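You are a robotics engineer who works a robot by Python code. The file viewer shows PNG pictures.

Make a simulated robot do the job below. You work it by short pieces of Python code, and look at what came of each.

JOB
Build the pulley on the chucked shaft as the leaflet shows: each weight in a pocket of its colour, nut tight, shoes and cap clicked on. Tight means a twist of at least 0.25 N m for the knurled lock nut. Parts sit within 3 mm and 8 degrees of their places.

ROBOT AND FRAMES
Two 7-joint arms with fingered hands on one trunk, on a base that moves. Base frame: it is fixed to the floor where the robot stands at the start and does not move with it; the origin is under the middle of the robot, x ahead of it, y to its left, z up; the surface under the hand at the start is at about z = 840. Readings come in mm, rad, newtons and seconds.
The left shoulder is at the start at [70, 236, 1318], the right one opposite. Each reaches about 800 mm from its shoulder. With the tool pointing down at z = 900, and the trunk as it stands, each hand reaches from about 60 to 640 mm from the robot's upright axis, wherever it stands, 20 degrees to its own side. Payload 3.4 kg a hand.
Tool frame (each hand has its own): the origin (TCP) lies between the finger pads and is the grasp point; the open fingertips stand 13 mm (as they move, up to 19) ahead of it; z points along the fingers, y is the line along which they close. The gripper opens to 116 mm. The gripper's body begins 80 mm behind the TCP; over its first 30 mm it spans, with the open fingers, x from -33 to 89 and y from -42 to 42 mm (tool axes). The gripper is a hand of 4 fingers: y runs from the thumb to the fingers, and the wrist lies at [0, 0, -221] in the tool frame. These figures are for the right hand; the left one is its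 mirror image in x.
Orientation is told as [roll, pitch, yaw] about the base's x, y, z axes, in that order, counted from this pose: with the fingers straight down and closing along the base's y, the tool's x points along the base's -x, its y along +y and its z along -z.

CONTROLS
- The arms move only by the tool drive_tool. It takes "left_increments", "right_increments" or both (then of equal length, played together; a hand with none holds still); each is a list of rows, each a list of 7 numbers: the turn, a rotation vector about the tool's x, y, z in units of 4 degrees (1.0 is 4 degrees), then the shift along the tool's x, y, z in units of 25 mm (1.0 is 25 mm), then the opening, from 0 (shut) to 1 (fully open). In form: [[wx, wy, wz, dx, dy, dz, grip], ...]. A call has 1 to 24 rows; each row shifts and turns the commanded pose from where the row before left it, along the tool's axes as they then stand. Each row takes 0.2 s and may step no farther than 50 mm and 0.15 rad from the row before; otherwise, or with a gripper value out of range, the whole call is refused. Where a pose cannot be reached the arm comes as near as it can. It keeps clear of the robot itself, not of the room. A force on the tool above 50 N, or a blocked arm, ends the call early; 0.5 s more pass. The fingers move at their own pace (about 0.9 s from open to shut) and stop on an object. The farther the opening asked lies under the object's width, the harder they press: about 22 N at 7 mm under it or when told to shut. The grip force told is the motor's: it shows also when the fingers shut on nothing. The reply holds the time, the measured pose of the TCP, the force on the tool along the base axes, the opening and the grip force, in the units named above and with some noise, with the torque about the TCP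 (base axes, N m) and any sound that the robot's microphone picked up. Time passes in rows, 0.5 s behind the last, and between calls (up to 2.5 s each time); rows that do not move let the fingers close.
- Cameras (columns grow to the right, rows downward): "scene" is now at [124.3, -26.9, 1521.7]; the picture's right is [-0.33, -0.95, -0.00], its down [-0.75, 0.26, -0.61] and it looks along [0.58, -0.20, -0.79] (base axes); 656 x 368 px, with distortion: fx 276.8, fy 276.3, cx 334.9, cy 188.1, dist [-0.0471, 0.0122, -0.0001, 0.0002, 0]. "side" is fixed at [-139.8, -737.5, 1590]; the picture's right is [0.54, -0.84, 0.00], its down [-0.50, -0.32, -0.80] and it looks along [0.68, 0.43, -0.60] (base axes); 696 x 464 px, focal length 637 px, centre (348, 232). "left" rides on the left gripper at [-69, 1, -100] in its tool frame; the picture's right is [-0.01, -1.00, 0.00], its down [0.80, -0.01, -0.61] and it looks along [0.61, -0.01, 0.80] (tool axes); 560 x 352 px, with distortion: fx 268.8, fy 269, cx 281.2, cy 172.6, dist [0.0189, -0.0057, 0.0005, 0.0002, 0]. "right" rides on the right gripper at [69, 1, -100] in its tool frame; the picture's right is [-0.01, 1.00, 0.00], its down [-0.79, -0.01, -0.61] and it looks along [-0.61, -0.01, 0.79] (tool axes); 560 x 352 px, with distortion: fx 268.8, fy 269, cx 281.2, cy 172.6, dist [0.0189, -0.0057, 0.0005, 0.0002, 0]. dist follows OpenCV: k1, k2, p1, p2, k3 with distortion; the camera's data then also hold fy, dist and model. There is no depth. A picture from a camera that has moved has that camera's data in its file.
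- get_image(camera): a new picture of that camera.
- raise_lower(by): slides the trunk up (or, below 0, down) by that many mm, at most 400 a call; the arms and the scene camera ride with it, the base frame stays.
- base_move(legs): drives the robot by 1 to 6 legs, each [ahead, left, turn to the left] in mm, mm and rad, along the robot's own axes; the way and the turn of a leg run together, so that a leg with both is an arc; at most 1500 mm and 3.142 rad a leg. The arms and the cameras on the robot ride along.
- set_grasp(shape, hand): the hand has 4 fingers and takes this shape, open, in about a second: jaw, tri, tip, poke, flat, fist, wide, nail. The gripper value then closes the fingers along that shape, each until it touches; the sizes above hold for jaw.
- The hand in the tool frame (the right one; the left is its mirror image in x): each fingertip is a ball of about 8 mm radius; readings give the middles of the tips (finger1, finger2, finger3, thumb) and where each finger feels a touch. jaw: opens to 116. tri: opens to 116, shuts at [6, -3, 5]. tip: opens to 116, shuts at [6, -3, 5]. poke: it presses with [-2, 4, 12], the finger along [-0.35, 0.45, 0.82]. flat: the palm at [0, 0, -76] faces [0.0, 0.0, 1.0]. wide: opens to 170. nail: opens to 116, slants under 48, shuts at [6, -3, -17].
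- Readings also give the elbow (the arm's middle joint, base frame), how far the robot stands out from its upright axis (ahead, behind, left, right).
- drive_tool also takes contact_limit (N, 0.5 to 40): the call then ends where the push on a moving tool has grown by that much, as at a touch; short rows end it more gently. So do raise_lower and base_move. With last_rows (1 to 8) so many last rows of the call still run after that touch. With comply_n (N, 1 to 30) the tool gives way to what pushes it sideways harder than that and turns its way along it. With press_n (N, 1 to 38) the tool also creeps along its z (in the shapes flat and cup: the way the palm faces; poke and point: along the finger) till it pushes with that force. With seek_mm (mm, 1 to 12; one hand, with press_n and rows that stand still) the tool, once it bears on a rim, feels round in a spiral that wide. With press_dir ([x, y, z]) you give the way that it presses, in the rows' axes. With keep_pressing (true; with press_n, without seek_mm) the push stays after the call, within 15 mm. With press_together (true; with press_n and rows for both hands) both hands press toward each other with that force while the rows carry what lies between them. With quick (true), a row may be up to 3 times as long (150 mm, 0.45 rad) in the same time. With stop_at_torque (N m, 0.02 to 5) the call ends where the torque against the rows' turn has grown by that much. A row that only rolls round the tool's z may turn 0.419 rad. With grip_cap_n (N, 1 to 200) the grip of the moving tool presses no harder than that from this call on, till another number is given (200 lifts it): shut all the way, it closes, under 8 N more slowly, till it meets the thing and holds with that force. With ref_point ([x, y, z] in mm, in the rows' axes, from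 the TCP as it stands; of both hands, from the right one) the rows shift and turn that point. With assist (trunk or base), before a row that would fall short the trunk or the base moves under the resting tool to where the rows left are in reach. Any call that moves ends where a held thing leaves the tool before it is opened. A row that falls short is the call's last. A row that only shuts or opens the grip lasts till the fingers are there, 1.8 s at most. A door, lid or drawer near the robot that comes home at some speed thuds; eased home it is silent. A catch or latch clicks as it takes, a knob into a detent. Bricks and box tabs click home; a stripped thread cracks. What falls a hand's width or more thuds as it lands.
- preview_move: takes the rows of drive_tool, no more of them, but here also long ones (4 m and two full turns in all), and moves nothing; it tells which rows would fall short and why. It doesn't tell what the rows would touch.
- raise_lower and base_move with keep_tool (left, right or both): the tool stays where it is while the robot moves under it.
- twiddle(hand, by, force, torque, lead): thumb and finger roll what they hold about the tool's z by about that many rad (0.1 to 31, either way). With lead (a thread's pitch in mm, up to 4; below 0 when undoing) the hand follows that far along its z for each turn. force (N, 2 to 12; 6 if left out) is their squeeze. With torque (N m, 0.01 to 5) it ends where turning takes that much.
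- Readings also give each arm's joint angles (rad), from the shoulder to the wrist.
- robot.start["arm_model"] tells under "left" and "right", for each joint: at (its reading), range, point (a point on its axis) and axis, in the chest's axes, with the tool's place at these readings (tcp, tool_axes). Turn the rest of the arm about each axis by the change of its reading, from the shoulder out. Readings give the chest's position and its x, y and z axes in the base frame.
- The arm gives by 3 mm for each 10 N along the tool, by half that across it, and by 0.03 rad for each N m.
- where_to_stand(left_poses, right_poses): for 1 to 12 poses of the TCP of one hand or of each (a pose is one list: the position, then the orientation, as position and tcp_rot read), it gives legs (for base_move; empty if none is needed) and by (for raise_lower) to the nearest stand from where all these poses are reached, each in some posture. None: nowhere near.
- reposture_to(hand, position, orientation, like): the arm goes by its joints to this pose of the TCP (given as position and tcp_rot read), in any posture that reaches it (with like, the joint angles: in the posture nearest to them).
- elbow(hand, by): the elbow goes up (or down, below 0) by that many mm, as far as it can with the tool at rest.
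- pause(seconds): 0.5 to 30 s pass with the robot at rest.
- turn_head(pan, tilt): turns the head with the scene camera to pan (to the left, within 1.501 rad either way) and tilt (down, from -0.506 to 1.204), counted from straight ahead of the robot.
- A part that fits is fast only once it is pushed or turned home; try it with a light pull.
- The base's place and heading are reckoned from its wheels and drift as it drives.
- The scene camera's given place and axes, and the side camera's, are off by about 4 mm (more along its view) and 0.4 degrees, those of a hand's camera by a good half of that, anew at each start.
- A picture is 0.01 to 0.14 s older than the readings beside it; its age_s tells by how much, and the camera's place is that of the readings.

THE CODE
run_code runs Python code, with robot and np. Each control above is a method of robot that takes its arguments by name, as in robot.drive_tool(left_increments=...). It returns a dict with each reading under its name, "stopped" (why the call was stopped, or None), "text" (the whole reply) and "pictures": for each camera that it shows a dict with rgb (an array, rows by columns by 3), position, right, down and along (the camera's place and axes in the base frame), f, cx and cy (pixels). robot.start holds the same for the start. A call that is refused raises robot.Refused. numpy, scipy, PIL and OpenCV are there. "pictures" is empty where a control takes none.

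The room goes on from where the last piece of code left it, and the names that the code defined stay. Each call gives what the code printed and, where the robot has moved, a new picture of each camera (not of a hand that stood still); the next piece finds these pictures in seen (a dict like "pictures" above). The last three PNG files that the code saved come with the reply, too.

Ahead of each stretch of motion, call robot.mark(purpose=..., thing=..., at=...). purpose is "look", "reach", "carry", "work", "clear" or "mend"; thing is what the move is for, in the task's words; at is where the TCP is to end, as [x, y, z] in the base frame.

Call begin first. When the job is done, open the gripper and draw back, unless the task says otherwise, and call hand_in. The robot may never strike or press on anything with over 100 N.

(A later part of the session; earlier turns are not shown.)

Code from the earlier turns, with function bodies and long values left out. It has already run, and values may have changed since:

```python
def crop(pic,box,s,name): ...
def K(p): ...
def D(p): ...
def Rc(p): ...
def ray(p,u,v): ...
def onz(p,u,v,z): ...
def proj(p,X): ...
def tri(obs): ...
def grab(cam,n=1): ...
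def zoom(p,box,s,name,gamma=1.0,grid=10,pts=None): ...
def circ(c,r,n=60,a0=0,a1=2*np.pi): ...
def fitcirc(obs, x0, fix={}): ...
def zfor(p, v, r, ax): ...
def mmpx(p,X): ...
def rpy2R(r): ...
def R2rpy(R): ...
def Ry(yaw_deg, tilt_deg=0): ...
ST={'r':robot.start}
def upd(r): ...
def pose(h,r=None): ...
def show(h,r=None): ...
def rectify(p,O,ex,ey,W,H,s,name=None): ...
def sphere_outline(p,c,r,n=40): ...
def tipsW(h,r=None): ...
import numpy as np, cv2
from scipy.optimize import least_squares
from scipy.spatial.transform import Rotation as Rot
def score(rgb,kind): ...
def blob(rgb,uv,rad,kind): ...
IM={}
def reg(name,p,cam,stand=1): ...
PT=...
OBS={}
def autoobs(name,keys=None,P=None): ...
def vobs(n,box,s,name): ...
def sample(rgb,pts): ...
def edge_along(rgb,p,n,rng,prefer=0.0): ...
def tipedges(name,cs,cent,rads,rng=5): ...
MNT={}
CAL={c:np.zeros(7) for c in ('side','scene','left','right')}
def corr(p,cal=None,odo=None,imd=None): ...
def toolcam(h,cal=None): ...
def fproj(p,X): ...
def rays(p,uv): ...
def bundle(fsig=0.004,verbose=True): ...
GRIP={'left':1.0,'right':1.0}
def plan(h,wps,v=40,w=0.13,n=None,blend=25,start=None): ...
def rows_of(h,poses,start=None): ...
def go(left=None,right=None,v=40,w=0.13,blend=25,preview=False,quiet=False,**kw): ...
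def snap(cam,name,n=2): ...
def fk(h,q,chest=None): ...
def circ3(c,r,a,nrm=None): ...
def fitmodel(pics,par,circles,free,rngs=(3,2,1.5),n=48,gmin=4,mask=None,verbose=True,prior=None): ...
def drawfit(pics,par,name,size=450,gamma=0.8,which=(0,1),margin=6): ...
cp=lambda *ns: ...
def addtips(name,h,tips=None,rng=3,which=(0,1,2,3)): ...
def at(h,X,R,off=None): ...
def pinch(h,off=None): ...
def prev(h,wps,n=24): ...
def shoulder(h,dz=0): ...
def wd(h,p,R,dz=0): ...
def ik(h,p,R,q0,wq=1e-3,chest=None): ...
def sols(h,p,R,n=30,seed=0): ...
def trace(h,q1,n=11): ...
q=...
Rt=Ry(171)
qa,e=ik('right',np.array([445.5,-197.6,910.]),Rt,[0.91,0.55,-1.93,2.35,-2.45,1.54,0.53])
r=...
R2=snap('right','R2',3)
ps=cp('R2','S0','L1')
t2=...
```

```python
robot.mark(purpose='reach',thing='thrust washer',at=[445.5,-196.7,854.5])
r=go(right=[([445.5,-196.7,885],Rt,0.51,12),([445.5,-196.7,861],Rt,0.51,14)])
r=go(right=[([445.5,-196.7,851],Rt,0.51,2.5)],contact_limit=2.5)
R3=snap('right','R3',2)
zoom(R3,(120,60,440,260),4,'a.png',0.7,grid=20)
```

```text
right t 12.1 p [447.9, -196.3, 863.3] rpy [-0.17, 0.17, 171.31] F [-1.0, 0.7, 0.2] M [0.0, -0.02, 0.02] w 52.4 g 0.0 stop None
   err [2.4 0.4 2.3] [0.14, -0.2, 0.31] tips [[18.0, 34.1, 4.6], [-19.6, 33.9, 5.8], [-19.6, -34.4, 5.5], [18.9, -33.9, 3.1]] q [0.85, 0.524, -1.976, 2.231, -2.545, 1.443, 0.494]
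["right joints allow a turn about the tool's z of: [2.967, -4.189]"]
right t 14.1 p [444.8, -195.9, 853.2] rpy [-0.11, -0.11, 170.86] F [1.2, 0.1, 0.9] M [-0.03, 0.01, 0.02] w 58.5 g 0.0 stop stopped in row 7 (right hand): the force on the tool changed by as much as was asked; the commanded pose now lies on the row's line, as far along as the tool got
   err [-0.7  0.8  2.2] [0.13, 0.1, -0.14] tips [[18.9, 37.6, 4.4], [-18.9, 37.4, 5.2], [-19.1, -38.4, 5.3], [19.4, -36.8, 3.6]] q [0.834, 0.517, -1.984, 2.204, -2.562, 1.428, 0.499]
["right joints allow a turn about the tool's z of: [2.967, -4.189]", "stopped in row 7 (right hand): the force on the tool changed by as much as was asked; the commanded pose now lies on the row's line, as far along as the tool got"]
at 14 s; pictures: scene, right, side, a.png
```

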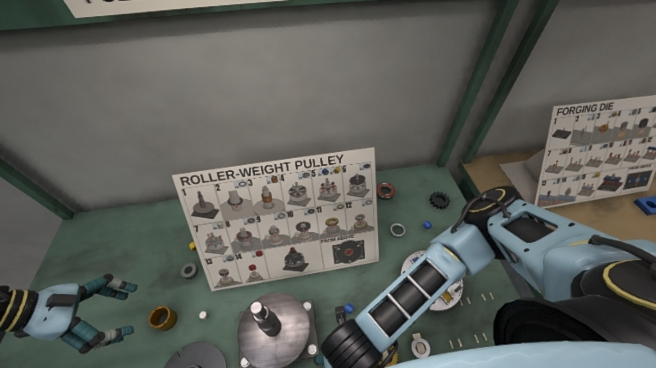

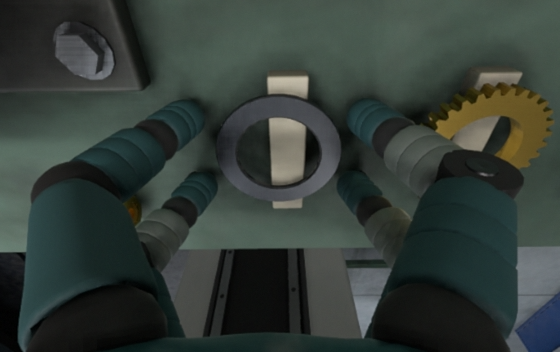

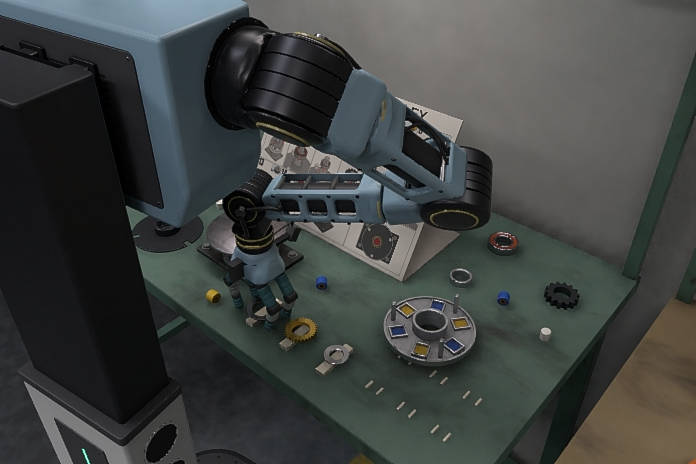

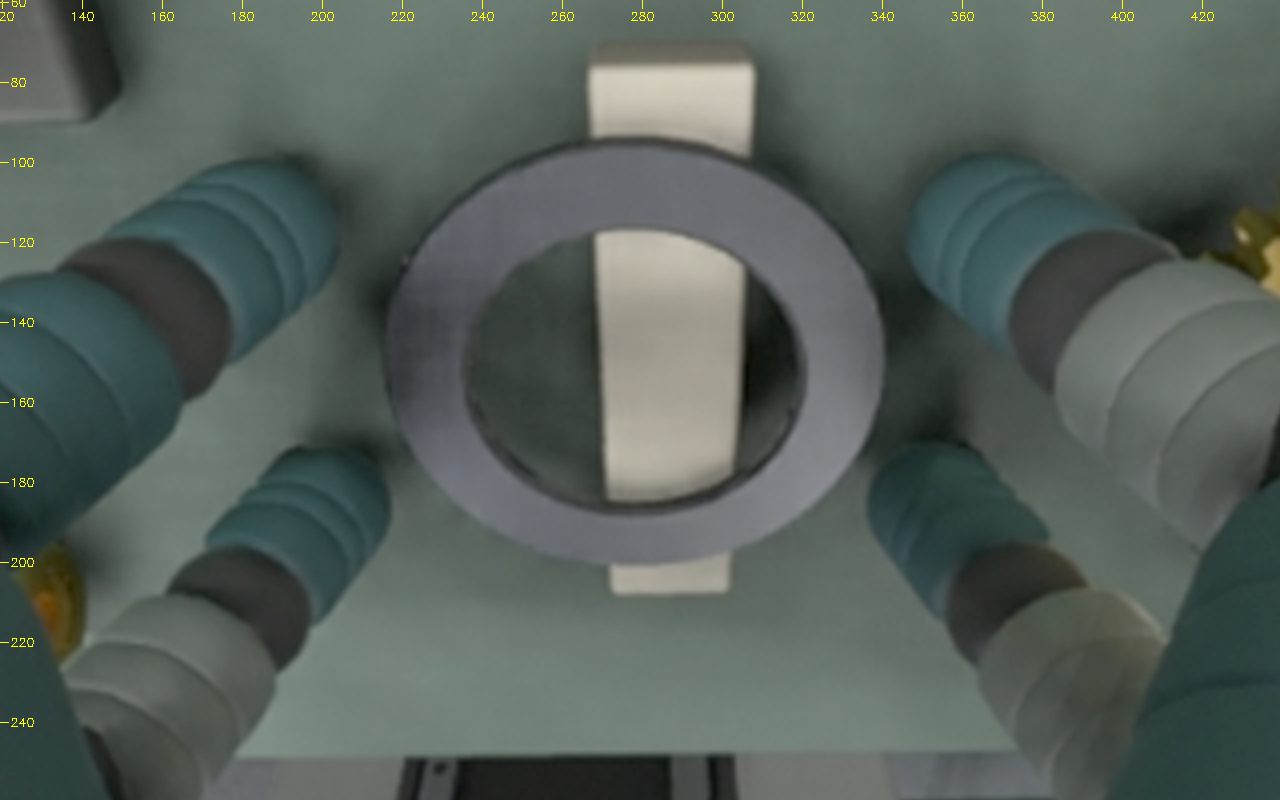

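```python
def rel(h,d=(0,0,0),g=None,n=1,rot=None,**kw):
    p,R=pose(h); g=GRIP[h] if g is None else g; GRIP[h]=g
    dl=R.T@np.array(d,float)/n/25; rv=np.zeros(3) if rot is None else R.T@np.array(rot,float)/n/4
    r=upd(robot.drive_tool(**{h+'_increments':[[*map(float,rv),*map(float,dl),float(g)]]*n},**kw)); show(h)
    ex=[l for l in r['text'].split('\n') if not l.startswith(('left_','right_','clock','trunk travel','robot x','stands out','chest','head pan','left joints','right joints','stopped in'))]
    print('   tips',r[h+'_fingertips'],ex,{k:v for k,v in r.items() if 'touch' in k}); return r
r=rel('right',(0.3,-0.5,1.0),g=0.30,n=3,grip_cap_n=12)
print(r['text'])
```

```text
right t 15.5 p [445.2, -197.3, 854.7] rpy [-0.11, -0.11, 170.86] F [0.6, -0.8, 0.1] M [0.04, 0.02, -0.01] w 40.5 g 12.0 stop None
   tips [[19.1, 27.7, 3.8], [-19.8, 26.7, 3.7], [-18.8, -27.0, 3.7], [18.7, -27.5, 3.5]] [] {'right_touch': [[17.0, 23.6, 4.3], [-14.1, 21.0, 3.6], [-17.1, -22.3, 3.8], [16.1, -22.6, 4.0]]}
clock: 15.5
left_position: [660.3, 191.3, 959.7]
left_tcp_rot: [-0.002, 0.613, 1.568]
left_wrist_force: [0.0, -0.5, 1.0]
left_moment: [-0.04, 0.05, -0.02]
left_width: 66.2
left_grasp_force: 0.1
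left_shape: tip
left_fingertips: [[-19.2, 41.2, 5.2], [18.9, 40.4, 5.2], [19.2, -41.7, 4.3], [-18.9, -41.3, 4.4]]
left_joint angles: [1.499, 1.456, -2.054, 1.74, -0.949, 0.955, -0.101]
left_elbow: [404.8, 371.2, 1300.3]
right_position: [445.2, -197.3, 854.7]
right_tcp_rot: [-0.002, -0.002, 2.982]
right_wrist_force: [0.6, -0.8, 0.1]
right_moment: [0.04, 0.02, -0.01]
right_width: 40.5
right_grasp_force: 12.0
right_shape: jaw
right_fingertips: [[19.1, 27.7, 3.8], [-19.8, 26.7, 3.7], [-18.8, -27.0, 3.7], [18.7, -27.5, 3.5]]
right_touch: [[17.0, 23.6, 4.3], [-14.1, 21.0, 3.6], [-17.1, -22.3, 3.8], [16.1, -22.6, 4.0]]
right_joint angles: [0.836, 0.525, -1.984, 2.21, -2.56, 1.426, 0.497]
right_elbow: [527.1, -486.6, 1144.7]
right joints allow a turn about the tool's z of: [2.967, -4.189]
trunk travel left (down, up): [-825.0, 115.0]
robot x, y, heading: [279.0, -138.8, -0.003]
stands out: [449.0, 263.0, 565.0, 417.0]
chest position: [282.1, -132.5, 1317.7]
chest axes: [[1.0, 0.0011, -0.0017], [-0.0011, 1.0, -0.0012], [0.0017, 0.0012, 1.0]]
head pan, tilt: [-0.332, 0.911]
at 15 s; pictures: scene, right, side
```

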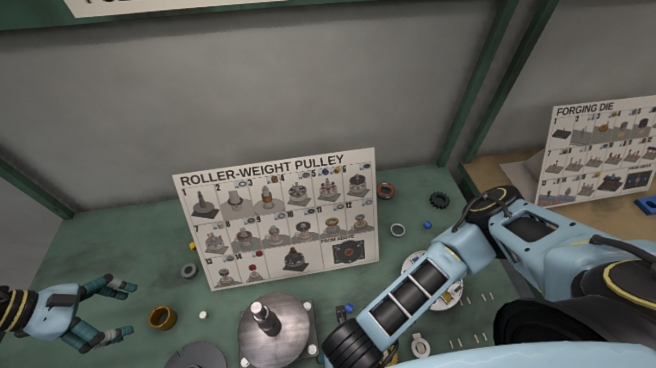

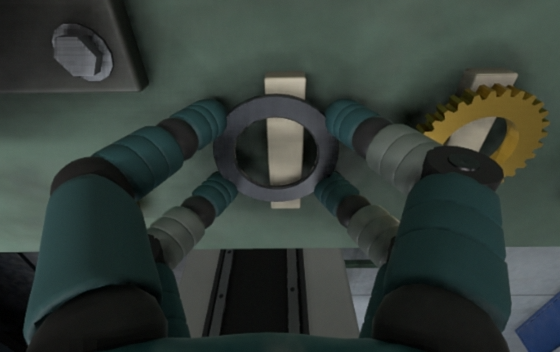

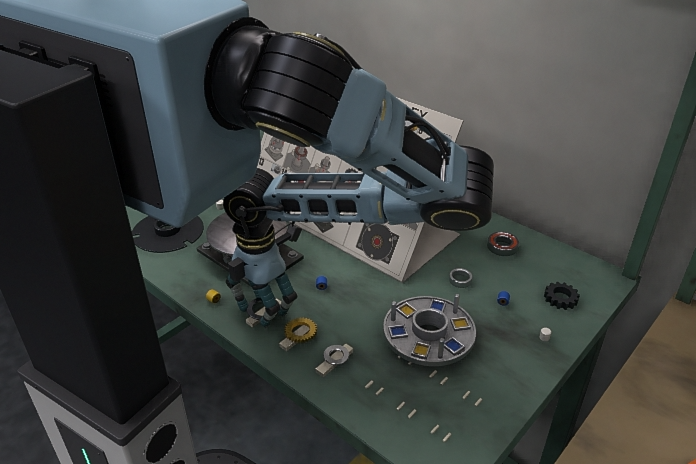

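```python
AX=PT['top'][0][:2].copy()
wr=[([447,-196,895],Rt,None,18),([505,-165,1000],Ry(165),None),([535,-118,1088],Ry(160),None),([*AX,1078],Ry(160),None,18)]
print([round(wd('right',p,R)) for p,R,g in plan('right',wr)])
r=go(right=wr,preview=True)
if 'every row' in r['text']:
    robot.mark(purpose='carry',thing='thrust washer',at=[*AX,985])
    r=go(right=wr); print(r.get('right_touch'))
    R4=snap('right','R4',2); L4=snap('left','L4',2)
    zoom(R4,(150,0,410,220),4,'a.png',0.7,grid=20)
```

```text
[304, 290, 279, 271, 269, 274, 284, 300, 316, 336, 350, 356]
12 rows; every row is in reach
right fingertips at the last pose, as now bent (base frame): [[562.0, -109.0, 1074.0], [527.0, -94.0, 1074.0], [545.0, -44.0, 1074.0], [581.0, -57.0, 1074.0]]
right t 18.4 p [554.1, -76.3, 1078.3] rpy [0.0, -0.06, 159.97] F [0.1, 0.3, 0.0] M [0.0, 0.03, -0.02] w 40.4 g 12.4 stop None
   err [-0.1  0.   0.3] [0.02, 0.05, -0.03] tips [[19.1, 27.7, 3.8], [-19.8, 26.7, 3.7], [-18.8, -27.0, 3.7], [18.7, -27.5, 3.5]] q [1.356, 0.113, -1.491, 2.021, -1.742, 1.712, 0.668]
["right joints allow a turn about the tool's z of: [2.443, -3.665]"]
[[16.2, 22.8, 3.6], [-15.5, 21.4, 3.8], [-16.7, -22.3, 4.4], [16.1, -23.5, 3.7]]
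at 18 s; pictures: scene, right, side, a.png
```

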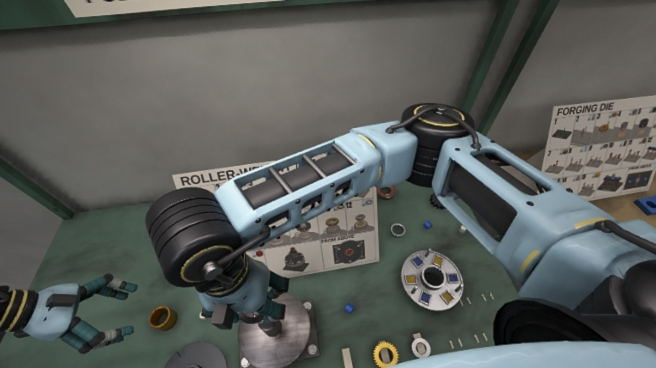

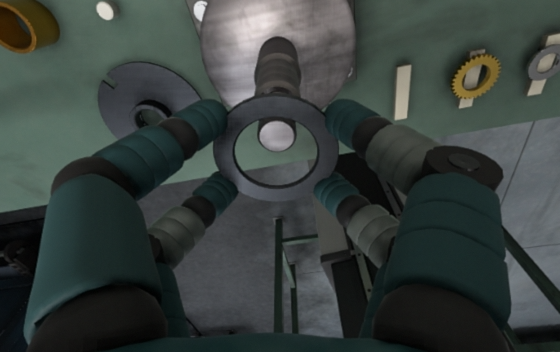

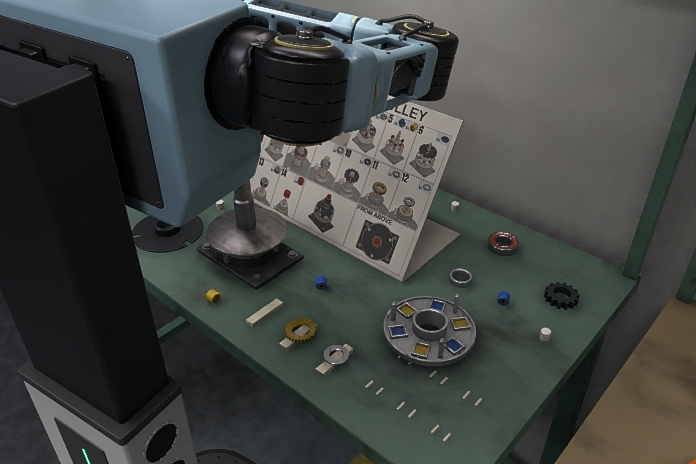

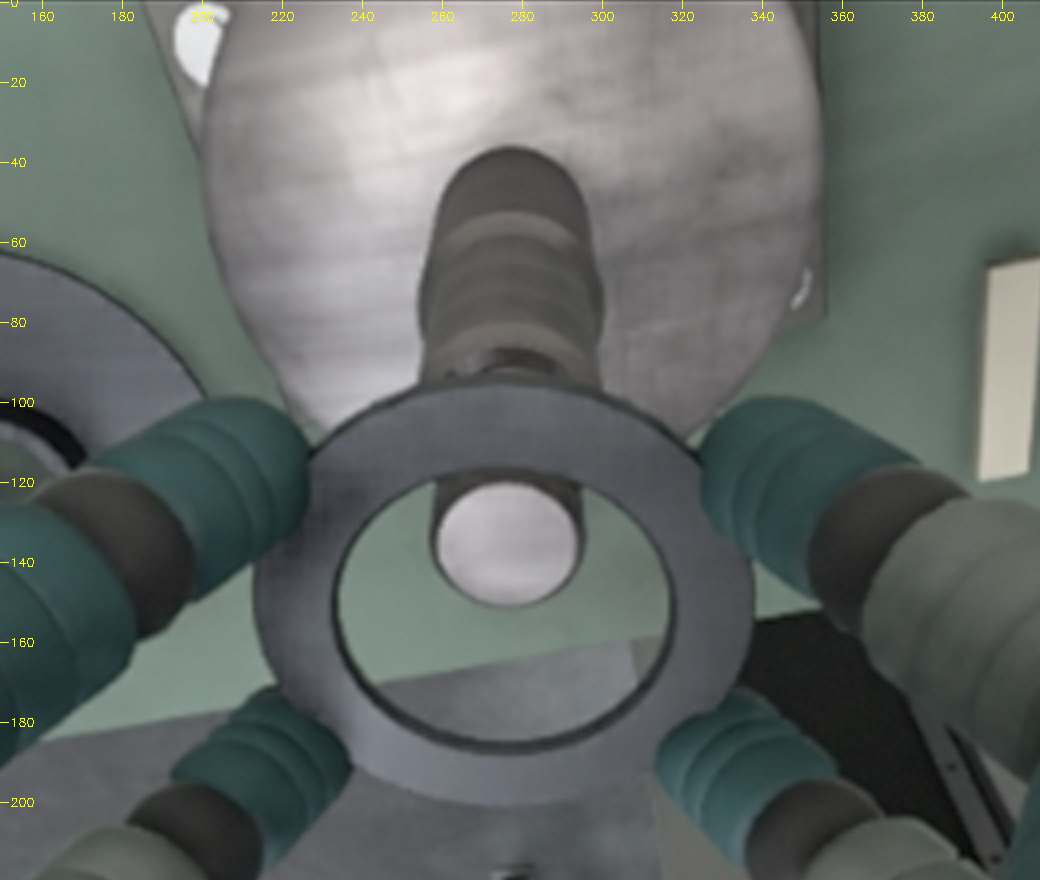

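```python
ps=cp('R4')
tp=fitmodel(ps,dict(x=AX[0],y=AX[1],zt=1057.6,r=9),[('zt','r','all')],['x','y','r']); drawfit(ps,tp,'a.png',500)
P_,R=pose('right')
rg=fitmodel(ps,dict(x=P_[0],y=P_[1],zt=P_[2]-3,ro=27.4,ri=19.3),[('zt','ro','far'),('zt','ri','near')],['x','y','zt','ri']); drawfit(ps,rg,'b.png',500)
print('ring in tool',(np.array([rg['x'],rg['y'],rg['zt']])-P_)@R)
OBS[('R4','top')]=fproj(ps[0],[tp['x'],tp['y'],tp['zt']])[0]
print(autoobs('R4',['shoeL','ygear'],ps[0]))
dd=bundle(verbose=False); print({k:v.round(1).tolist() for k,v in dd['R4'].items()},PT['top'][0],CAL['right'])
zoom(L4,(120,200,300,352),6,'c.png',0.7)
```

```text
{'x': 555.09, 'y': -76.18, 'zt': 1057.6, 'r': 8.52} n 48 mad 0.08
{'x': 556.78, 'y': -76.66, 'zt': 1077.17, 'ro': 27.4, 'ri': 18.03} n 45 mad 0.16
ring in tool [ 2.6 -0.6  1.1]
['ygear']
{'ygear': [-0.0, 0.2], 'top': [0.2, 0.1]} [ 554.5  -76.2 1057.4] [ 1.8 -0.9  3.1 -0.   0.   0.  -0. ]
at 18 s; pictures: a.png, b.png, c.png
```

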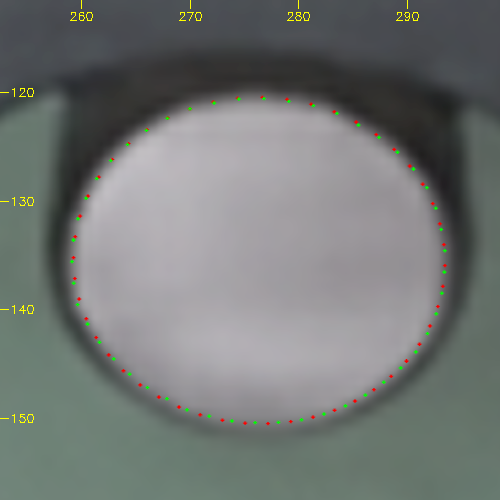

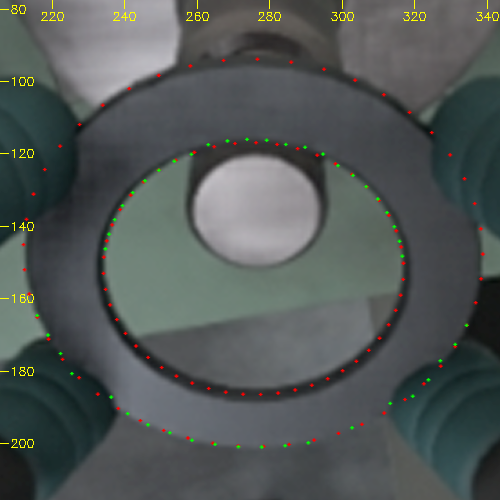

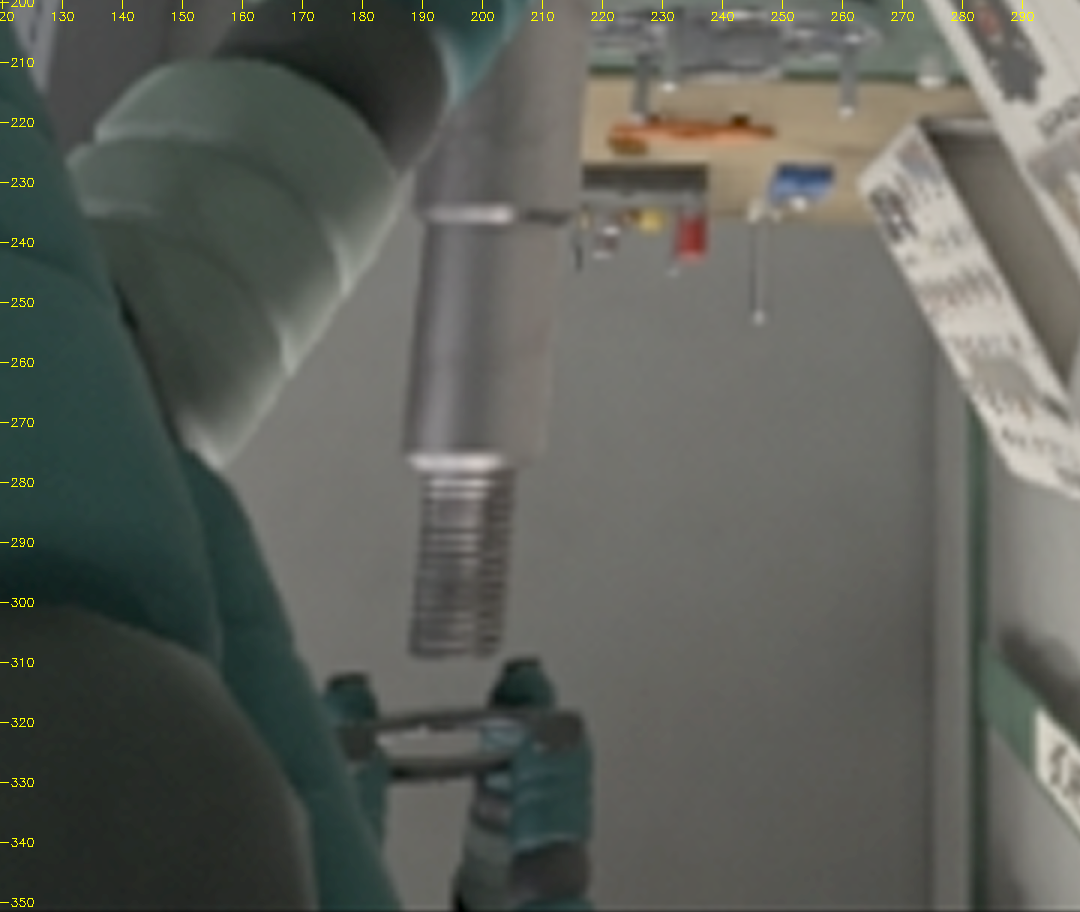

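```python
AX=np.array([554.6,-76.2])
r=go(right=[([*AX,992],Ry(160),None,14)])
r=go(right=[([*AX,983.5],Ry(160),None,4)],contact_limit=3)
R5=snap('right','R5',2)
zoom(R5,(150,60,410,352),3,'a.png',0.7,grid=20)
```

```text
right t 20.7 p [554.5, -77.4, 990.1] rpy [0.0, -0.06, 159.97] F [0.7, 0.5, 0.1] M [-0.02, 0.01, -0.01] w 40.2 g 12.3 stop None
   err [-0.1 -1.2 -1.9] [0.02, 0.05, -0.03] tips [[19.5, 27.1, 4.1], [-19.8, 26.7, 3.7], [-18.8, -27.0, 3.7], [18.7, -27.5, 3.5]] q [1.243, 0.129, -1.679, 1.955, -1.93, 1.557, 0.627]
["right joints allow a turn about the tool's z of: [2.618, -3.665]"]
right t 21.9 p [554.7, -73.4, 984.8] rpy [0.0, -0.06, 159.97] F [-0.7, 0.0, -0.3] M [-0.01, -0.02, 0.05] w 40.2 g 11.8 stop None
   err [0.1 2.8 1.3] [0.02, 0.05, -0.03] tips [[19.5, 27.1, 4.1], [-19.8, 26.7, 3.7], [-18.8, -27.0, 3.7], [18.7, -27.5, 3.5]] q [1.234, 0.124, -1.689, 1.941, -1.943, 1.546, 0.623]
["right joints allow a turn about the tool's z of: [2.618, -3.665]"]
at 22 s; pictures: scene, right, side, a.png
```

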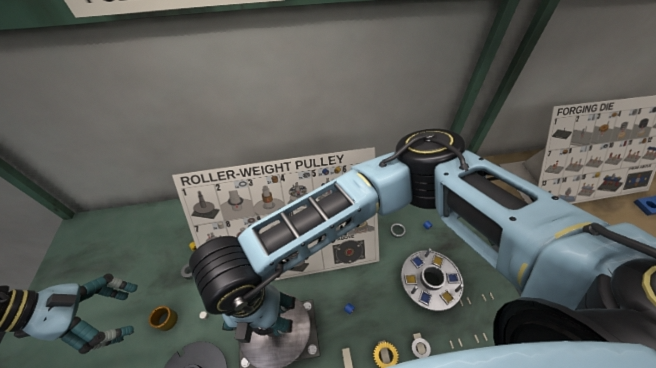

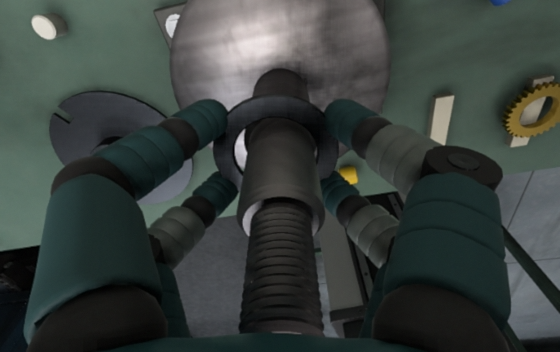

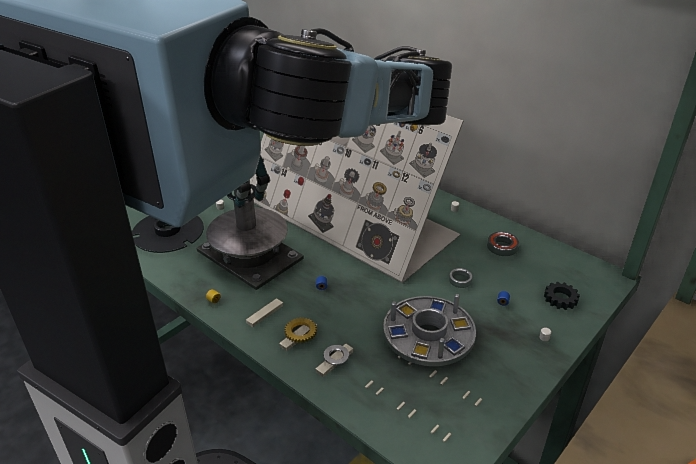

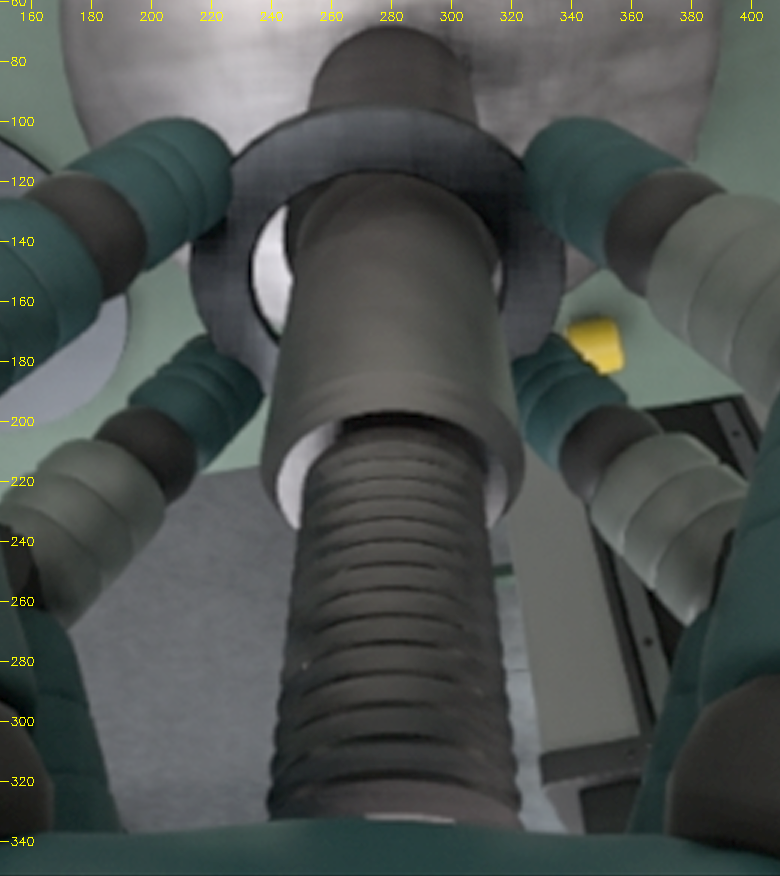

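```python
def campose(h,p=None):
    p=p or robot.get_image(camera=h)['pictures'][h]
    R=Rc(p)@MNT[h][1].T; return p['position']-R@MNT[h][0],R
for n in ('R2','R3','R4','R5'): print(n,campose('right',IM[n])[0])
print('now',campose('right')[0])
r=rel('right',(0,-2.5,-0.8),n=2)
print('now',campose('right')[0])
robot.mark(purpose='clear',thing='thrust washer',at=[554.6,-76.2,984])
r=rel('right',g=0.53,n=1)
R6=snap('right','R6',2)
zoom(R6,(150,0,410,252),3,'a.png',0.7,grid=20)
```

```text
R2 [ 446.1 -197.8  909.9]
R3 [ 445.7 -196.3  853. ]
R4 [ 554.   -75.7 1078.1]
R5 [555.4 -74.7 984.6]
now [555.4 -74.7 984.6]
right t 23.0 p [555.2, -76.5, 983.3] rpy [0.0, -0.06, 159.97] F [-0.3, 0.6, -0.1] M [-0.01, 0.0, -0.03] w 40.2 g 11.6 stop None
   tips [[19.5, 27.1, 4.1], [-19.8, 26.7, 3.7], [-18.8, -27.0, 3.7], [18.7, -27.5, 3.5]] [] {'right_touch': [[15.7, 23.5, 4.0], [-14.2, 21.5, 3.9], [-15.7, -21.6, 4.4], [15.8, -23.1, 3.2]]}
now [557.2 -76.5 984.2]
right t 24.2 p [555.2, -76.6, 983.4] rpy [0.0, -0.06, 159.97] F [0.1, -0.6, 0.4] M [-0.03, -0.01, -0.01] w 61.8 g 0.0 stop None
   tips [[19.3, 39.4, 3.8], [-19.3, 38.8, 5.2], [-18.6, -39.5, 4.1], [19.2, -39.0, 5.4]] [] {}
at 24 s; pictures: scene, right, side, a.png
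```

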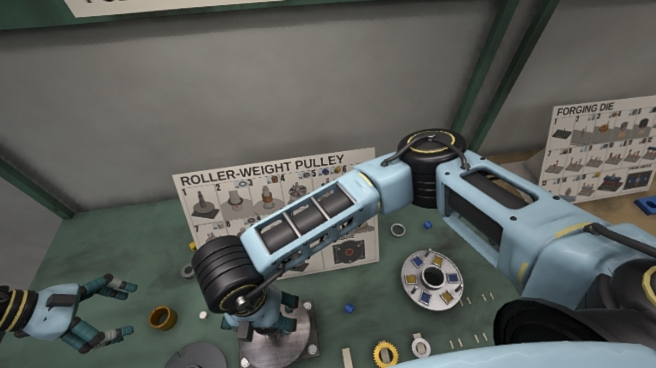

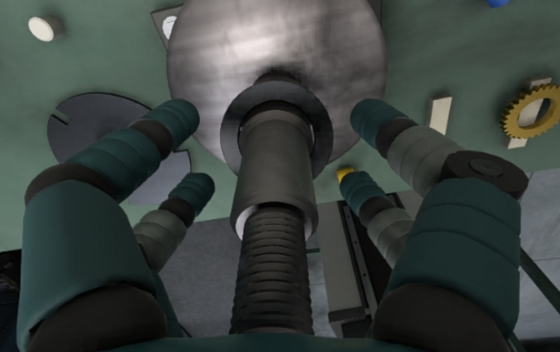

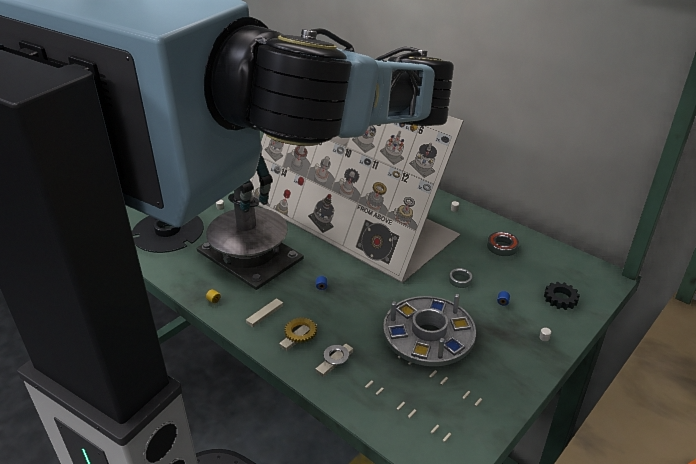

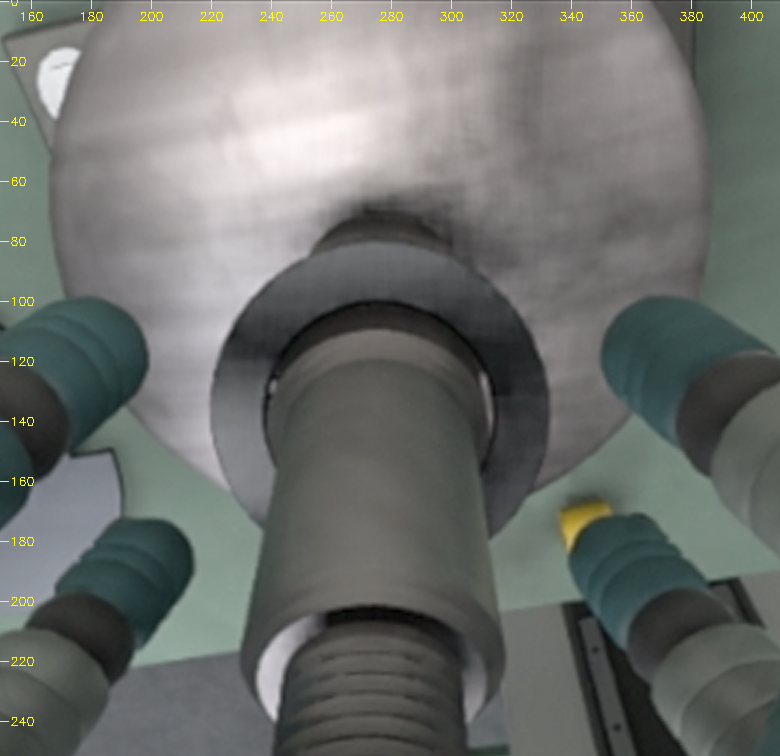

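```python
L5=snap('left','L5',4); S5=snap('side','S5',4); R6=snap('right','R6',3)
zoom(L5,(160,190,250,270),10,'a.png',0.6)
zoom(S5,(215,165,285,235),10,'b.png',0.6)
ps=cp('R6')
rg=fitmodel(ps,dict(x=554.6,y=-76.2,zt=968,ro=27.4,ri=18.5,tx=0,ty=12),[('zt','ro',[(-120,120)]),('zt','ri',[(-90,90)])],['x','y','zt','tx','ty'],rngs=(8,5,3,2)); drawfit(ps,rg,'c.png',700,0.6)
```

```text
{'x': 556.68, 'y': -76.19, 'zt': 969.81, 'ro': 27.4, 'ri': 18.5, 'tx': -1.17, 'ty': 1.25} n 52 mad 0.39
at 24 s; pictures: a.png, b.png, c.png
```

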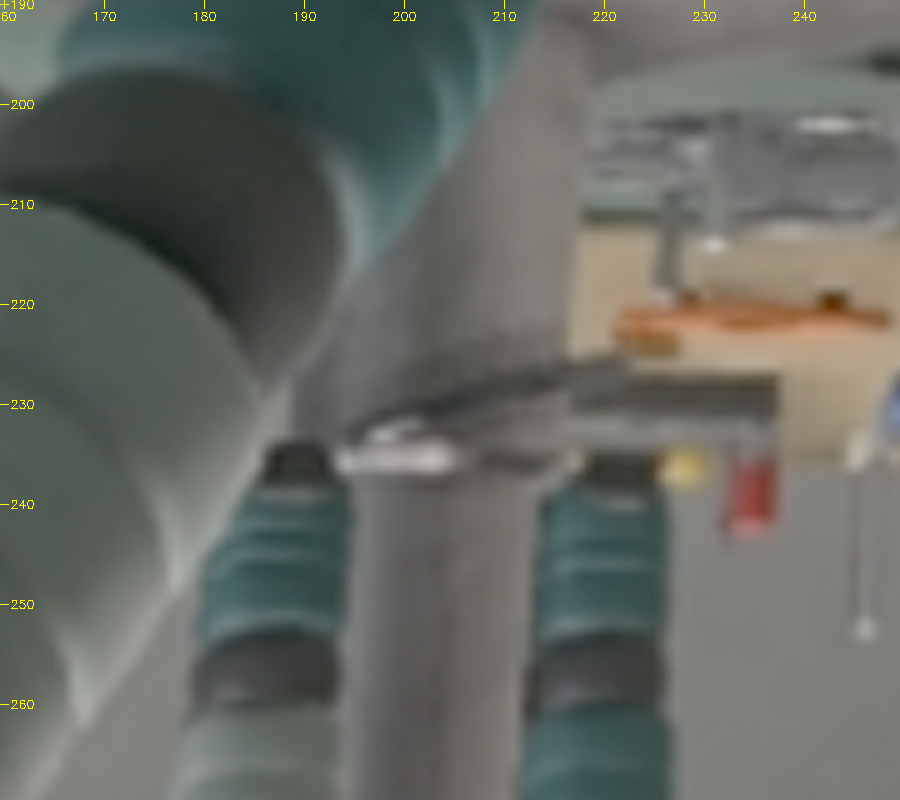

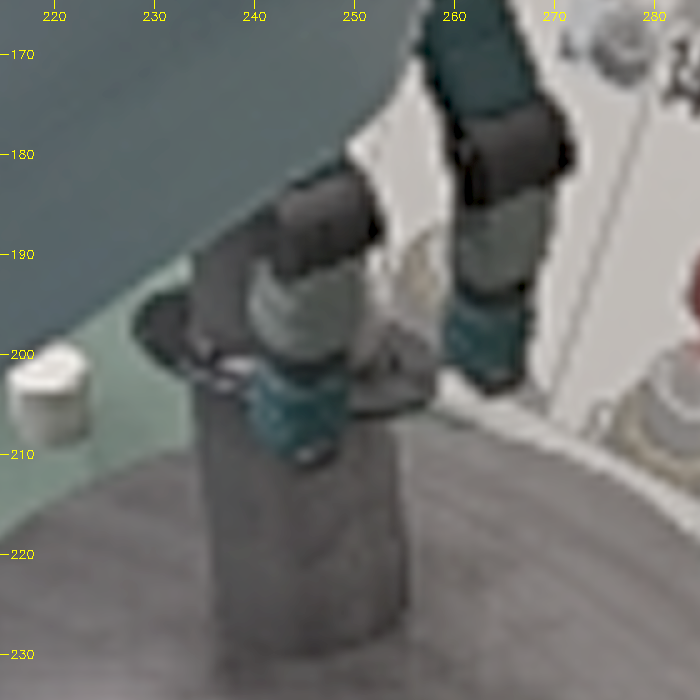

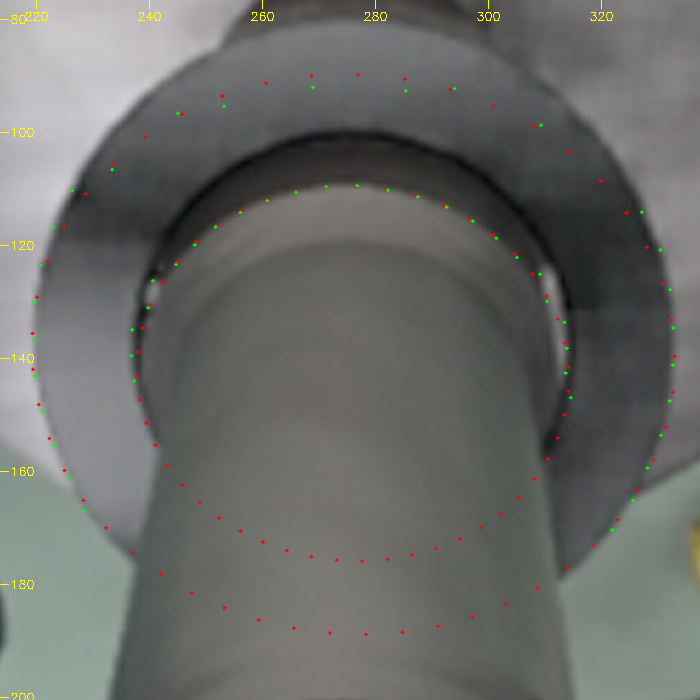

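```python
q=cp('R6')[0]
outer=[(220,138),(222,121),(228,107),(240,93),(256,84),(275,80.5),(295,84),(312,94),(325,110),(332,130),(331,150),(325,165),(315,177),(226,163),(235,174)]
inner=[(275,99.5),(258,104),(245,116),(238,135),(239,148),(295,104),(307,116),(314,135),(313,150)]
def res(v):
    c=v[:3]; n=Rot.from_rotvec([v[3],v[4],0]).apply([0,0,1]); out=[]
    for px,rr in((outer,27.4),(inner,18.8)):
        d=rays(q,px); t=((c-q['position'])@n)/(d@n); X=q['position']+d*t[:,None]; out+=list(np.linalg.norm(X-c,axis=1)-rr)
    return out
s=least_squares(res,[555,-76,967,0.05,0.25]); n=Rot.from_rotvec([s.x[3],s.x[4],0]).apply([0,0,1]); print(s.x[:3],np.degrees(s.x[3:]),np.round(n,2).tolist(),np.std(s.fun),campose('right',R6)[0])
```

```text
[558.3 -76.8 967.2] [ 7.6 21.7] [0.37, -0.13, 0.92] 0.1487096364246716 [557.3 -76.5 984.3]
at 24 s; pictures: none, as the robot has not moved
```

```python
ps=cp('L1','C1','S0','R4','C2')
disc=fitmodel(ps,dict(x=554.5,y=-76.2,z=897,r=75),[('z','r','all',[0,1,3,4]),('z','r','far',[2])],['x','y','z','r'],rngs=(3,2,1.2),n=72,gmin=6); drawfit(ps,disc,'a.png',300)
for n in ('R4','R5','R6'):
    ps=cp(n)
    print(n); d=fitmodel(ps,dict(x=554.5,y=-76.2,z=disc['z'],r=disc['r']),[('z','r','all')],['x','y'],rngs=(5,3,1.5),n=120,gmin=6)
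    if n!='R4':
        d2=fitmodel(ps,dict(x=554.5,y=-76.2,z=1020.5,r=12.5),[('z','r',[(-100,100)])],['x','y','r'],rngs=(5,3,1.5),n=60,gmin=3); drawfit(ps,d2,'b.png' if n=='R5' else 'c.png',500,0.6,margin=15)
```

```text
{'x': 554.79, 'y': -75.87, 'z': 899.69, 'r': 73.74} n 251 mad 0.26
R4
{'x': 554.84, 'y': -75.46, 'z': 899.69, 'r': 73.74} n 67 mad 0.44
R5
{'x': 555.63, 'y': -76.8, 'z': 899.69, 'r': 73.74} n 48 mad 0.28
{'x': 554.14, 'y': -76.26, 'z': 1020.5, 'r': 12.78} n 34 mad 0.13
R6
{'x': 557.15, 'y': -75.95, 'z': 899.69, 'r': 73.74} n 52 mad 0.55
{'x': 555.13, 'y': -75.36, 'z': 1020.5, 'r': 12.89} n 34 mad 0.09
at 24 s; pictures: a.png, b.png, c.png
```

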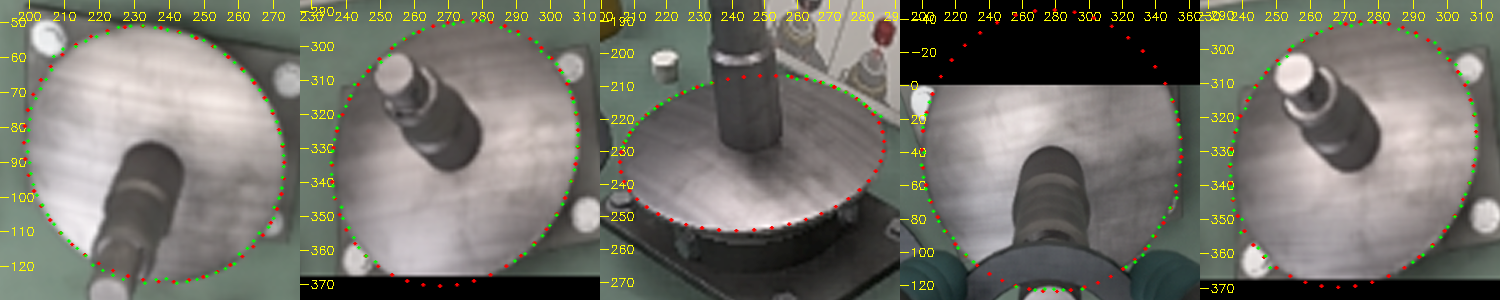

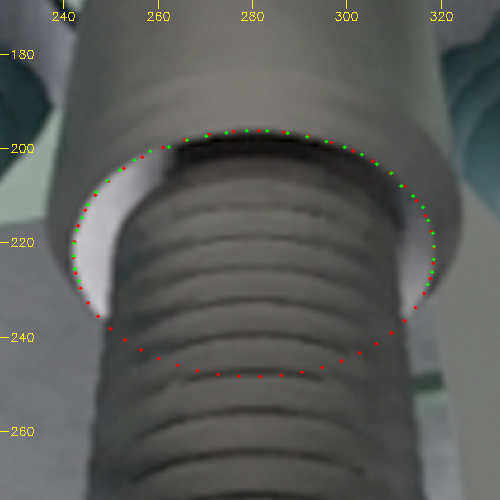

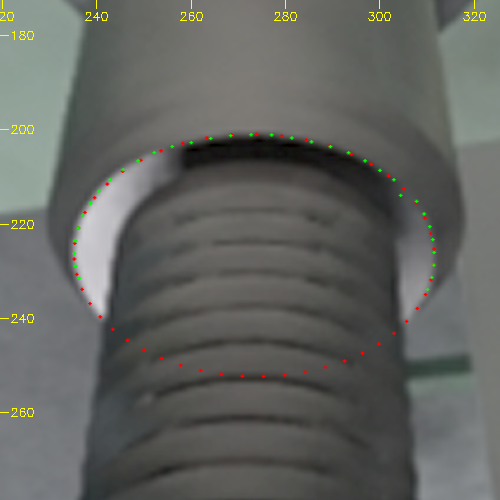

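```python
robot.mark(purpose='mend',thing='thrust washer',at=[552.5,-75.6,983.5])
p,R=pose('right')
def rowsW(h,steps,R=None):
    R=pose(h)[1] if R is None else R
    return [[0.,0.,0.,*map(float,R.T@np.array(d,float)/25),float(g)] for d,g in steps]
def drv(h,steps,**kw):
    r=upd(robot.drive_tool(**{h+'_increments':rowsW(h,steps)},**kw)); GRIP[h]=steps[-1][1]; show(h)
    ex=[l for l in r['text'].split('\n') if not l.startswith(('left_','right_','clock','trunk travel','robot x','stands out','chest','head pan','left joints','right joints','stopped in'))]
    print('   tips',r[h+'_fingertips'],ex,r.get(h+'_touch')); return r
r=drv('right',[((-1,0.5,6),0.45),((-1,0.5,5),0.33),((0,0,0.5),0.22),((0,0,0),0.15),((0,0,0),0.105)])
R7=snap('right','R7',1)
zoom(R7,(150,40,410,260),3,'a.png',0.7,grid=20)
```

```text
right t 27.0 p [553.2, -76.8, 994.6] rpy [0.0, -0.06, 159.97] F [1.4, -1.8, 1.0] M [-0.01, -0.02, -0.01] w 12.5 g 3.7 stop None
   tips [[18.8, 12.9, 4.2], [-19.3, 7.1, 2.7], [-18.7, -7.7, 1.3], [18.6, -13.8, 2.6]] [] [[13.6, 7.9, 4.2], [-13.8, 2.4, 2.0], [-13.3, -3.7, 2.6], [13.9, -7.6, 2.1]]
at 27 s; pictures: scene, right, side, a.png
```

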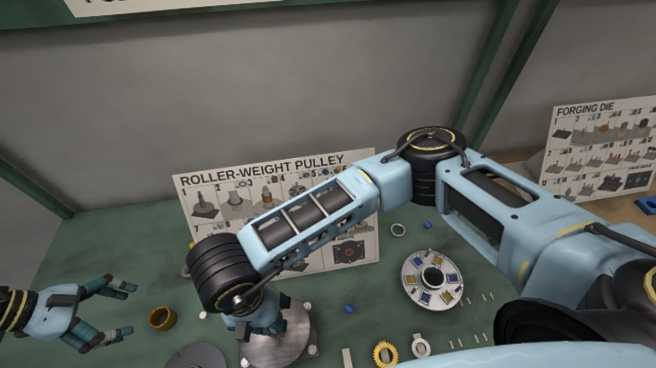

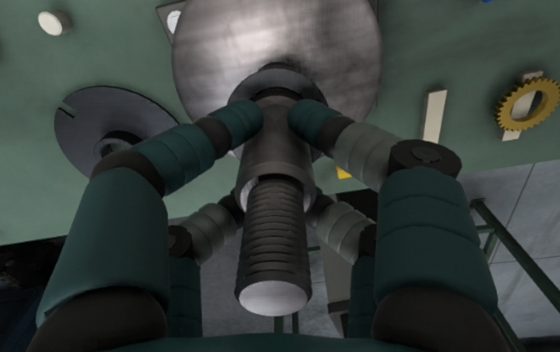

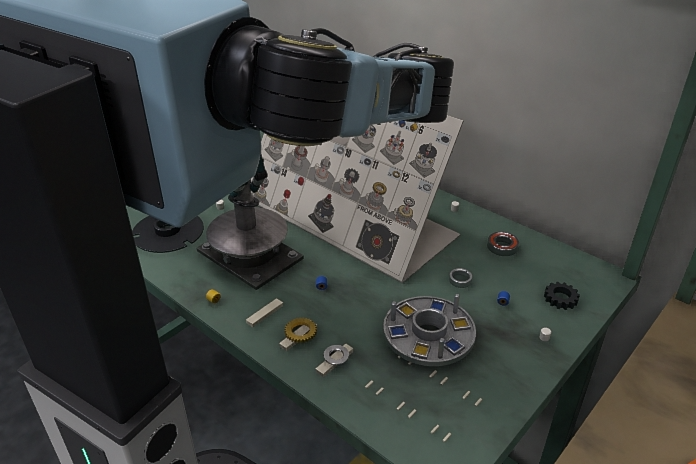

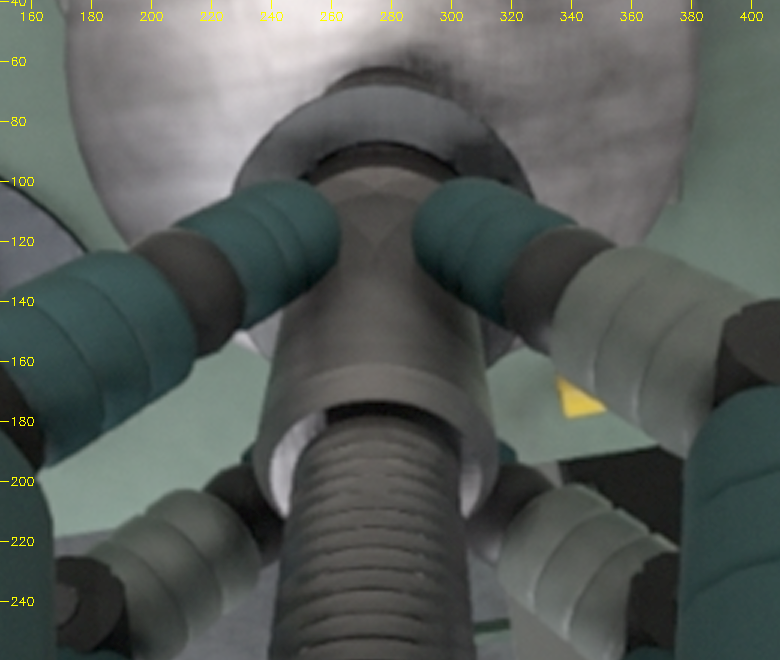

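```python
r=drv('right',[((1.0,0,0),0.145),((0,0,-2),0.145)])
r=drv('right',[((0,0,-2),0.145),((0,0,-2),0.145),((-0.6,0.2,-1.5),0.145),((-0.8,0.3,-1.5),0.145),((-0.8,0.3,-1.2),0.145),((-0.5,0.2,-1),0.145)],contact_limit=8)
R7=snap('right','R7',1);L5=snap('left','L5',2)
zoom(R7,(150,40,410,260),3,'a.png',0.7,grid=20); zoom(L5,(160,170,250,270),8,'b.png',0.6)
```

```text
right t 28.2 p [553.1, -74.9, 995.0] rpy [0.0, -0.06, 159.97] F [-0.6, 1.7, 0.7] M [0.05, -0.01, -0.03] w 14.7 g 0.1 stop None
   tips [[19.7, 15.2, 3.8], [-19.0, 9.3, 2.1], [-19.0, -8.8, 2.0], [19.2, -13.7, 4.0]] [] [None, [-12.8, 6.4, 1.9], [-11.7, -6.7, 1.0], None]
right t 29.8 p [551.4, -75.2, 984.8] rpy [0.0, 0.06, 159.97] F [2.1, -0.9, 2.2] M [-0.03, -0.01, 0.01] w 17.3 g 0.2 stop None
   tips [[19.7, 15.2, 3.8], [-18.6, 9.5, 1.8], [-19.0, -8.8, 2.0], [19.3, -13.8, 2.9]] [] [[14.0, 9.8, 4.0], None, None, [13.6, -10.3, 2.8]]
at 30 s; pictures: scene, right, side, a.png, b.png
```

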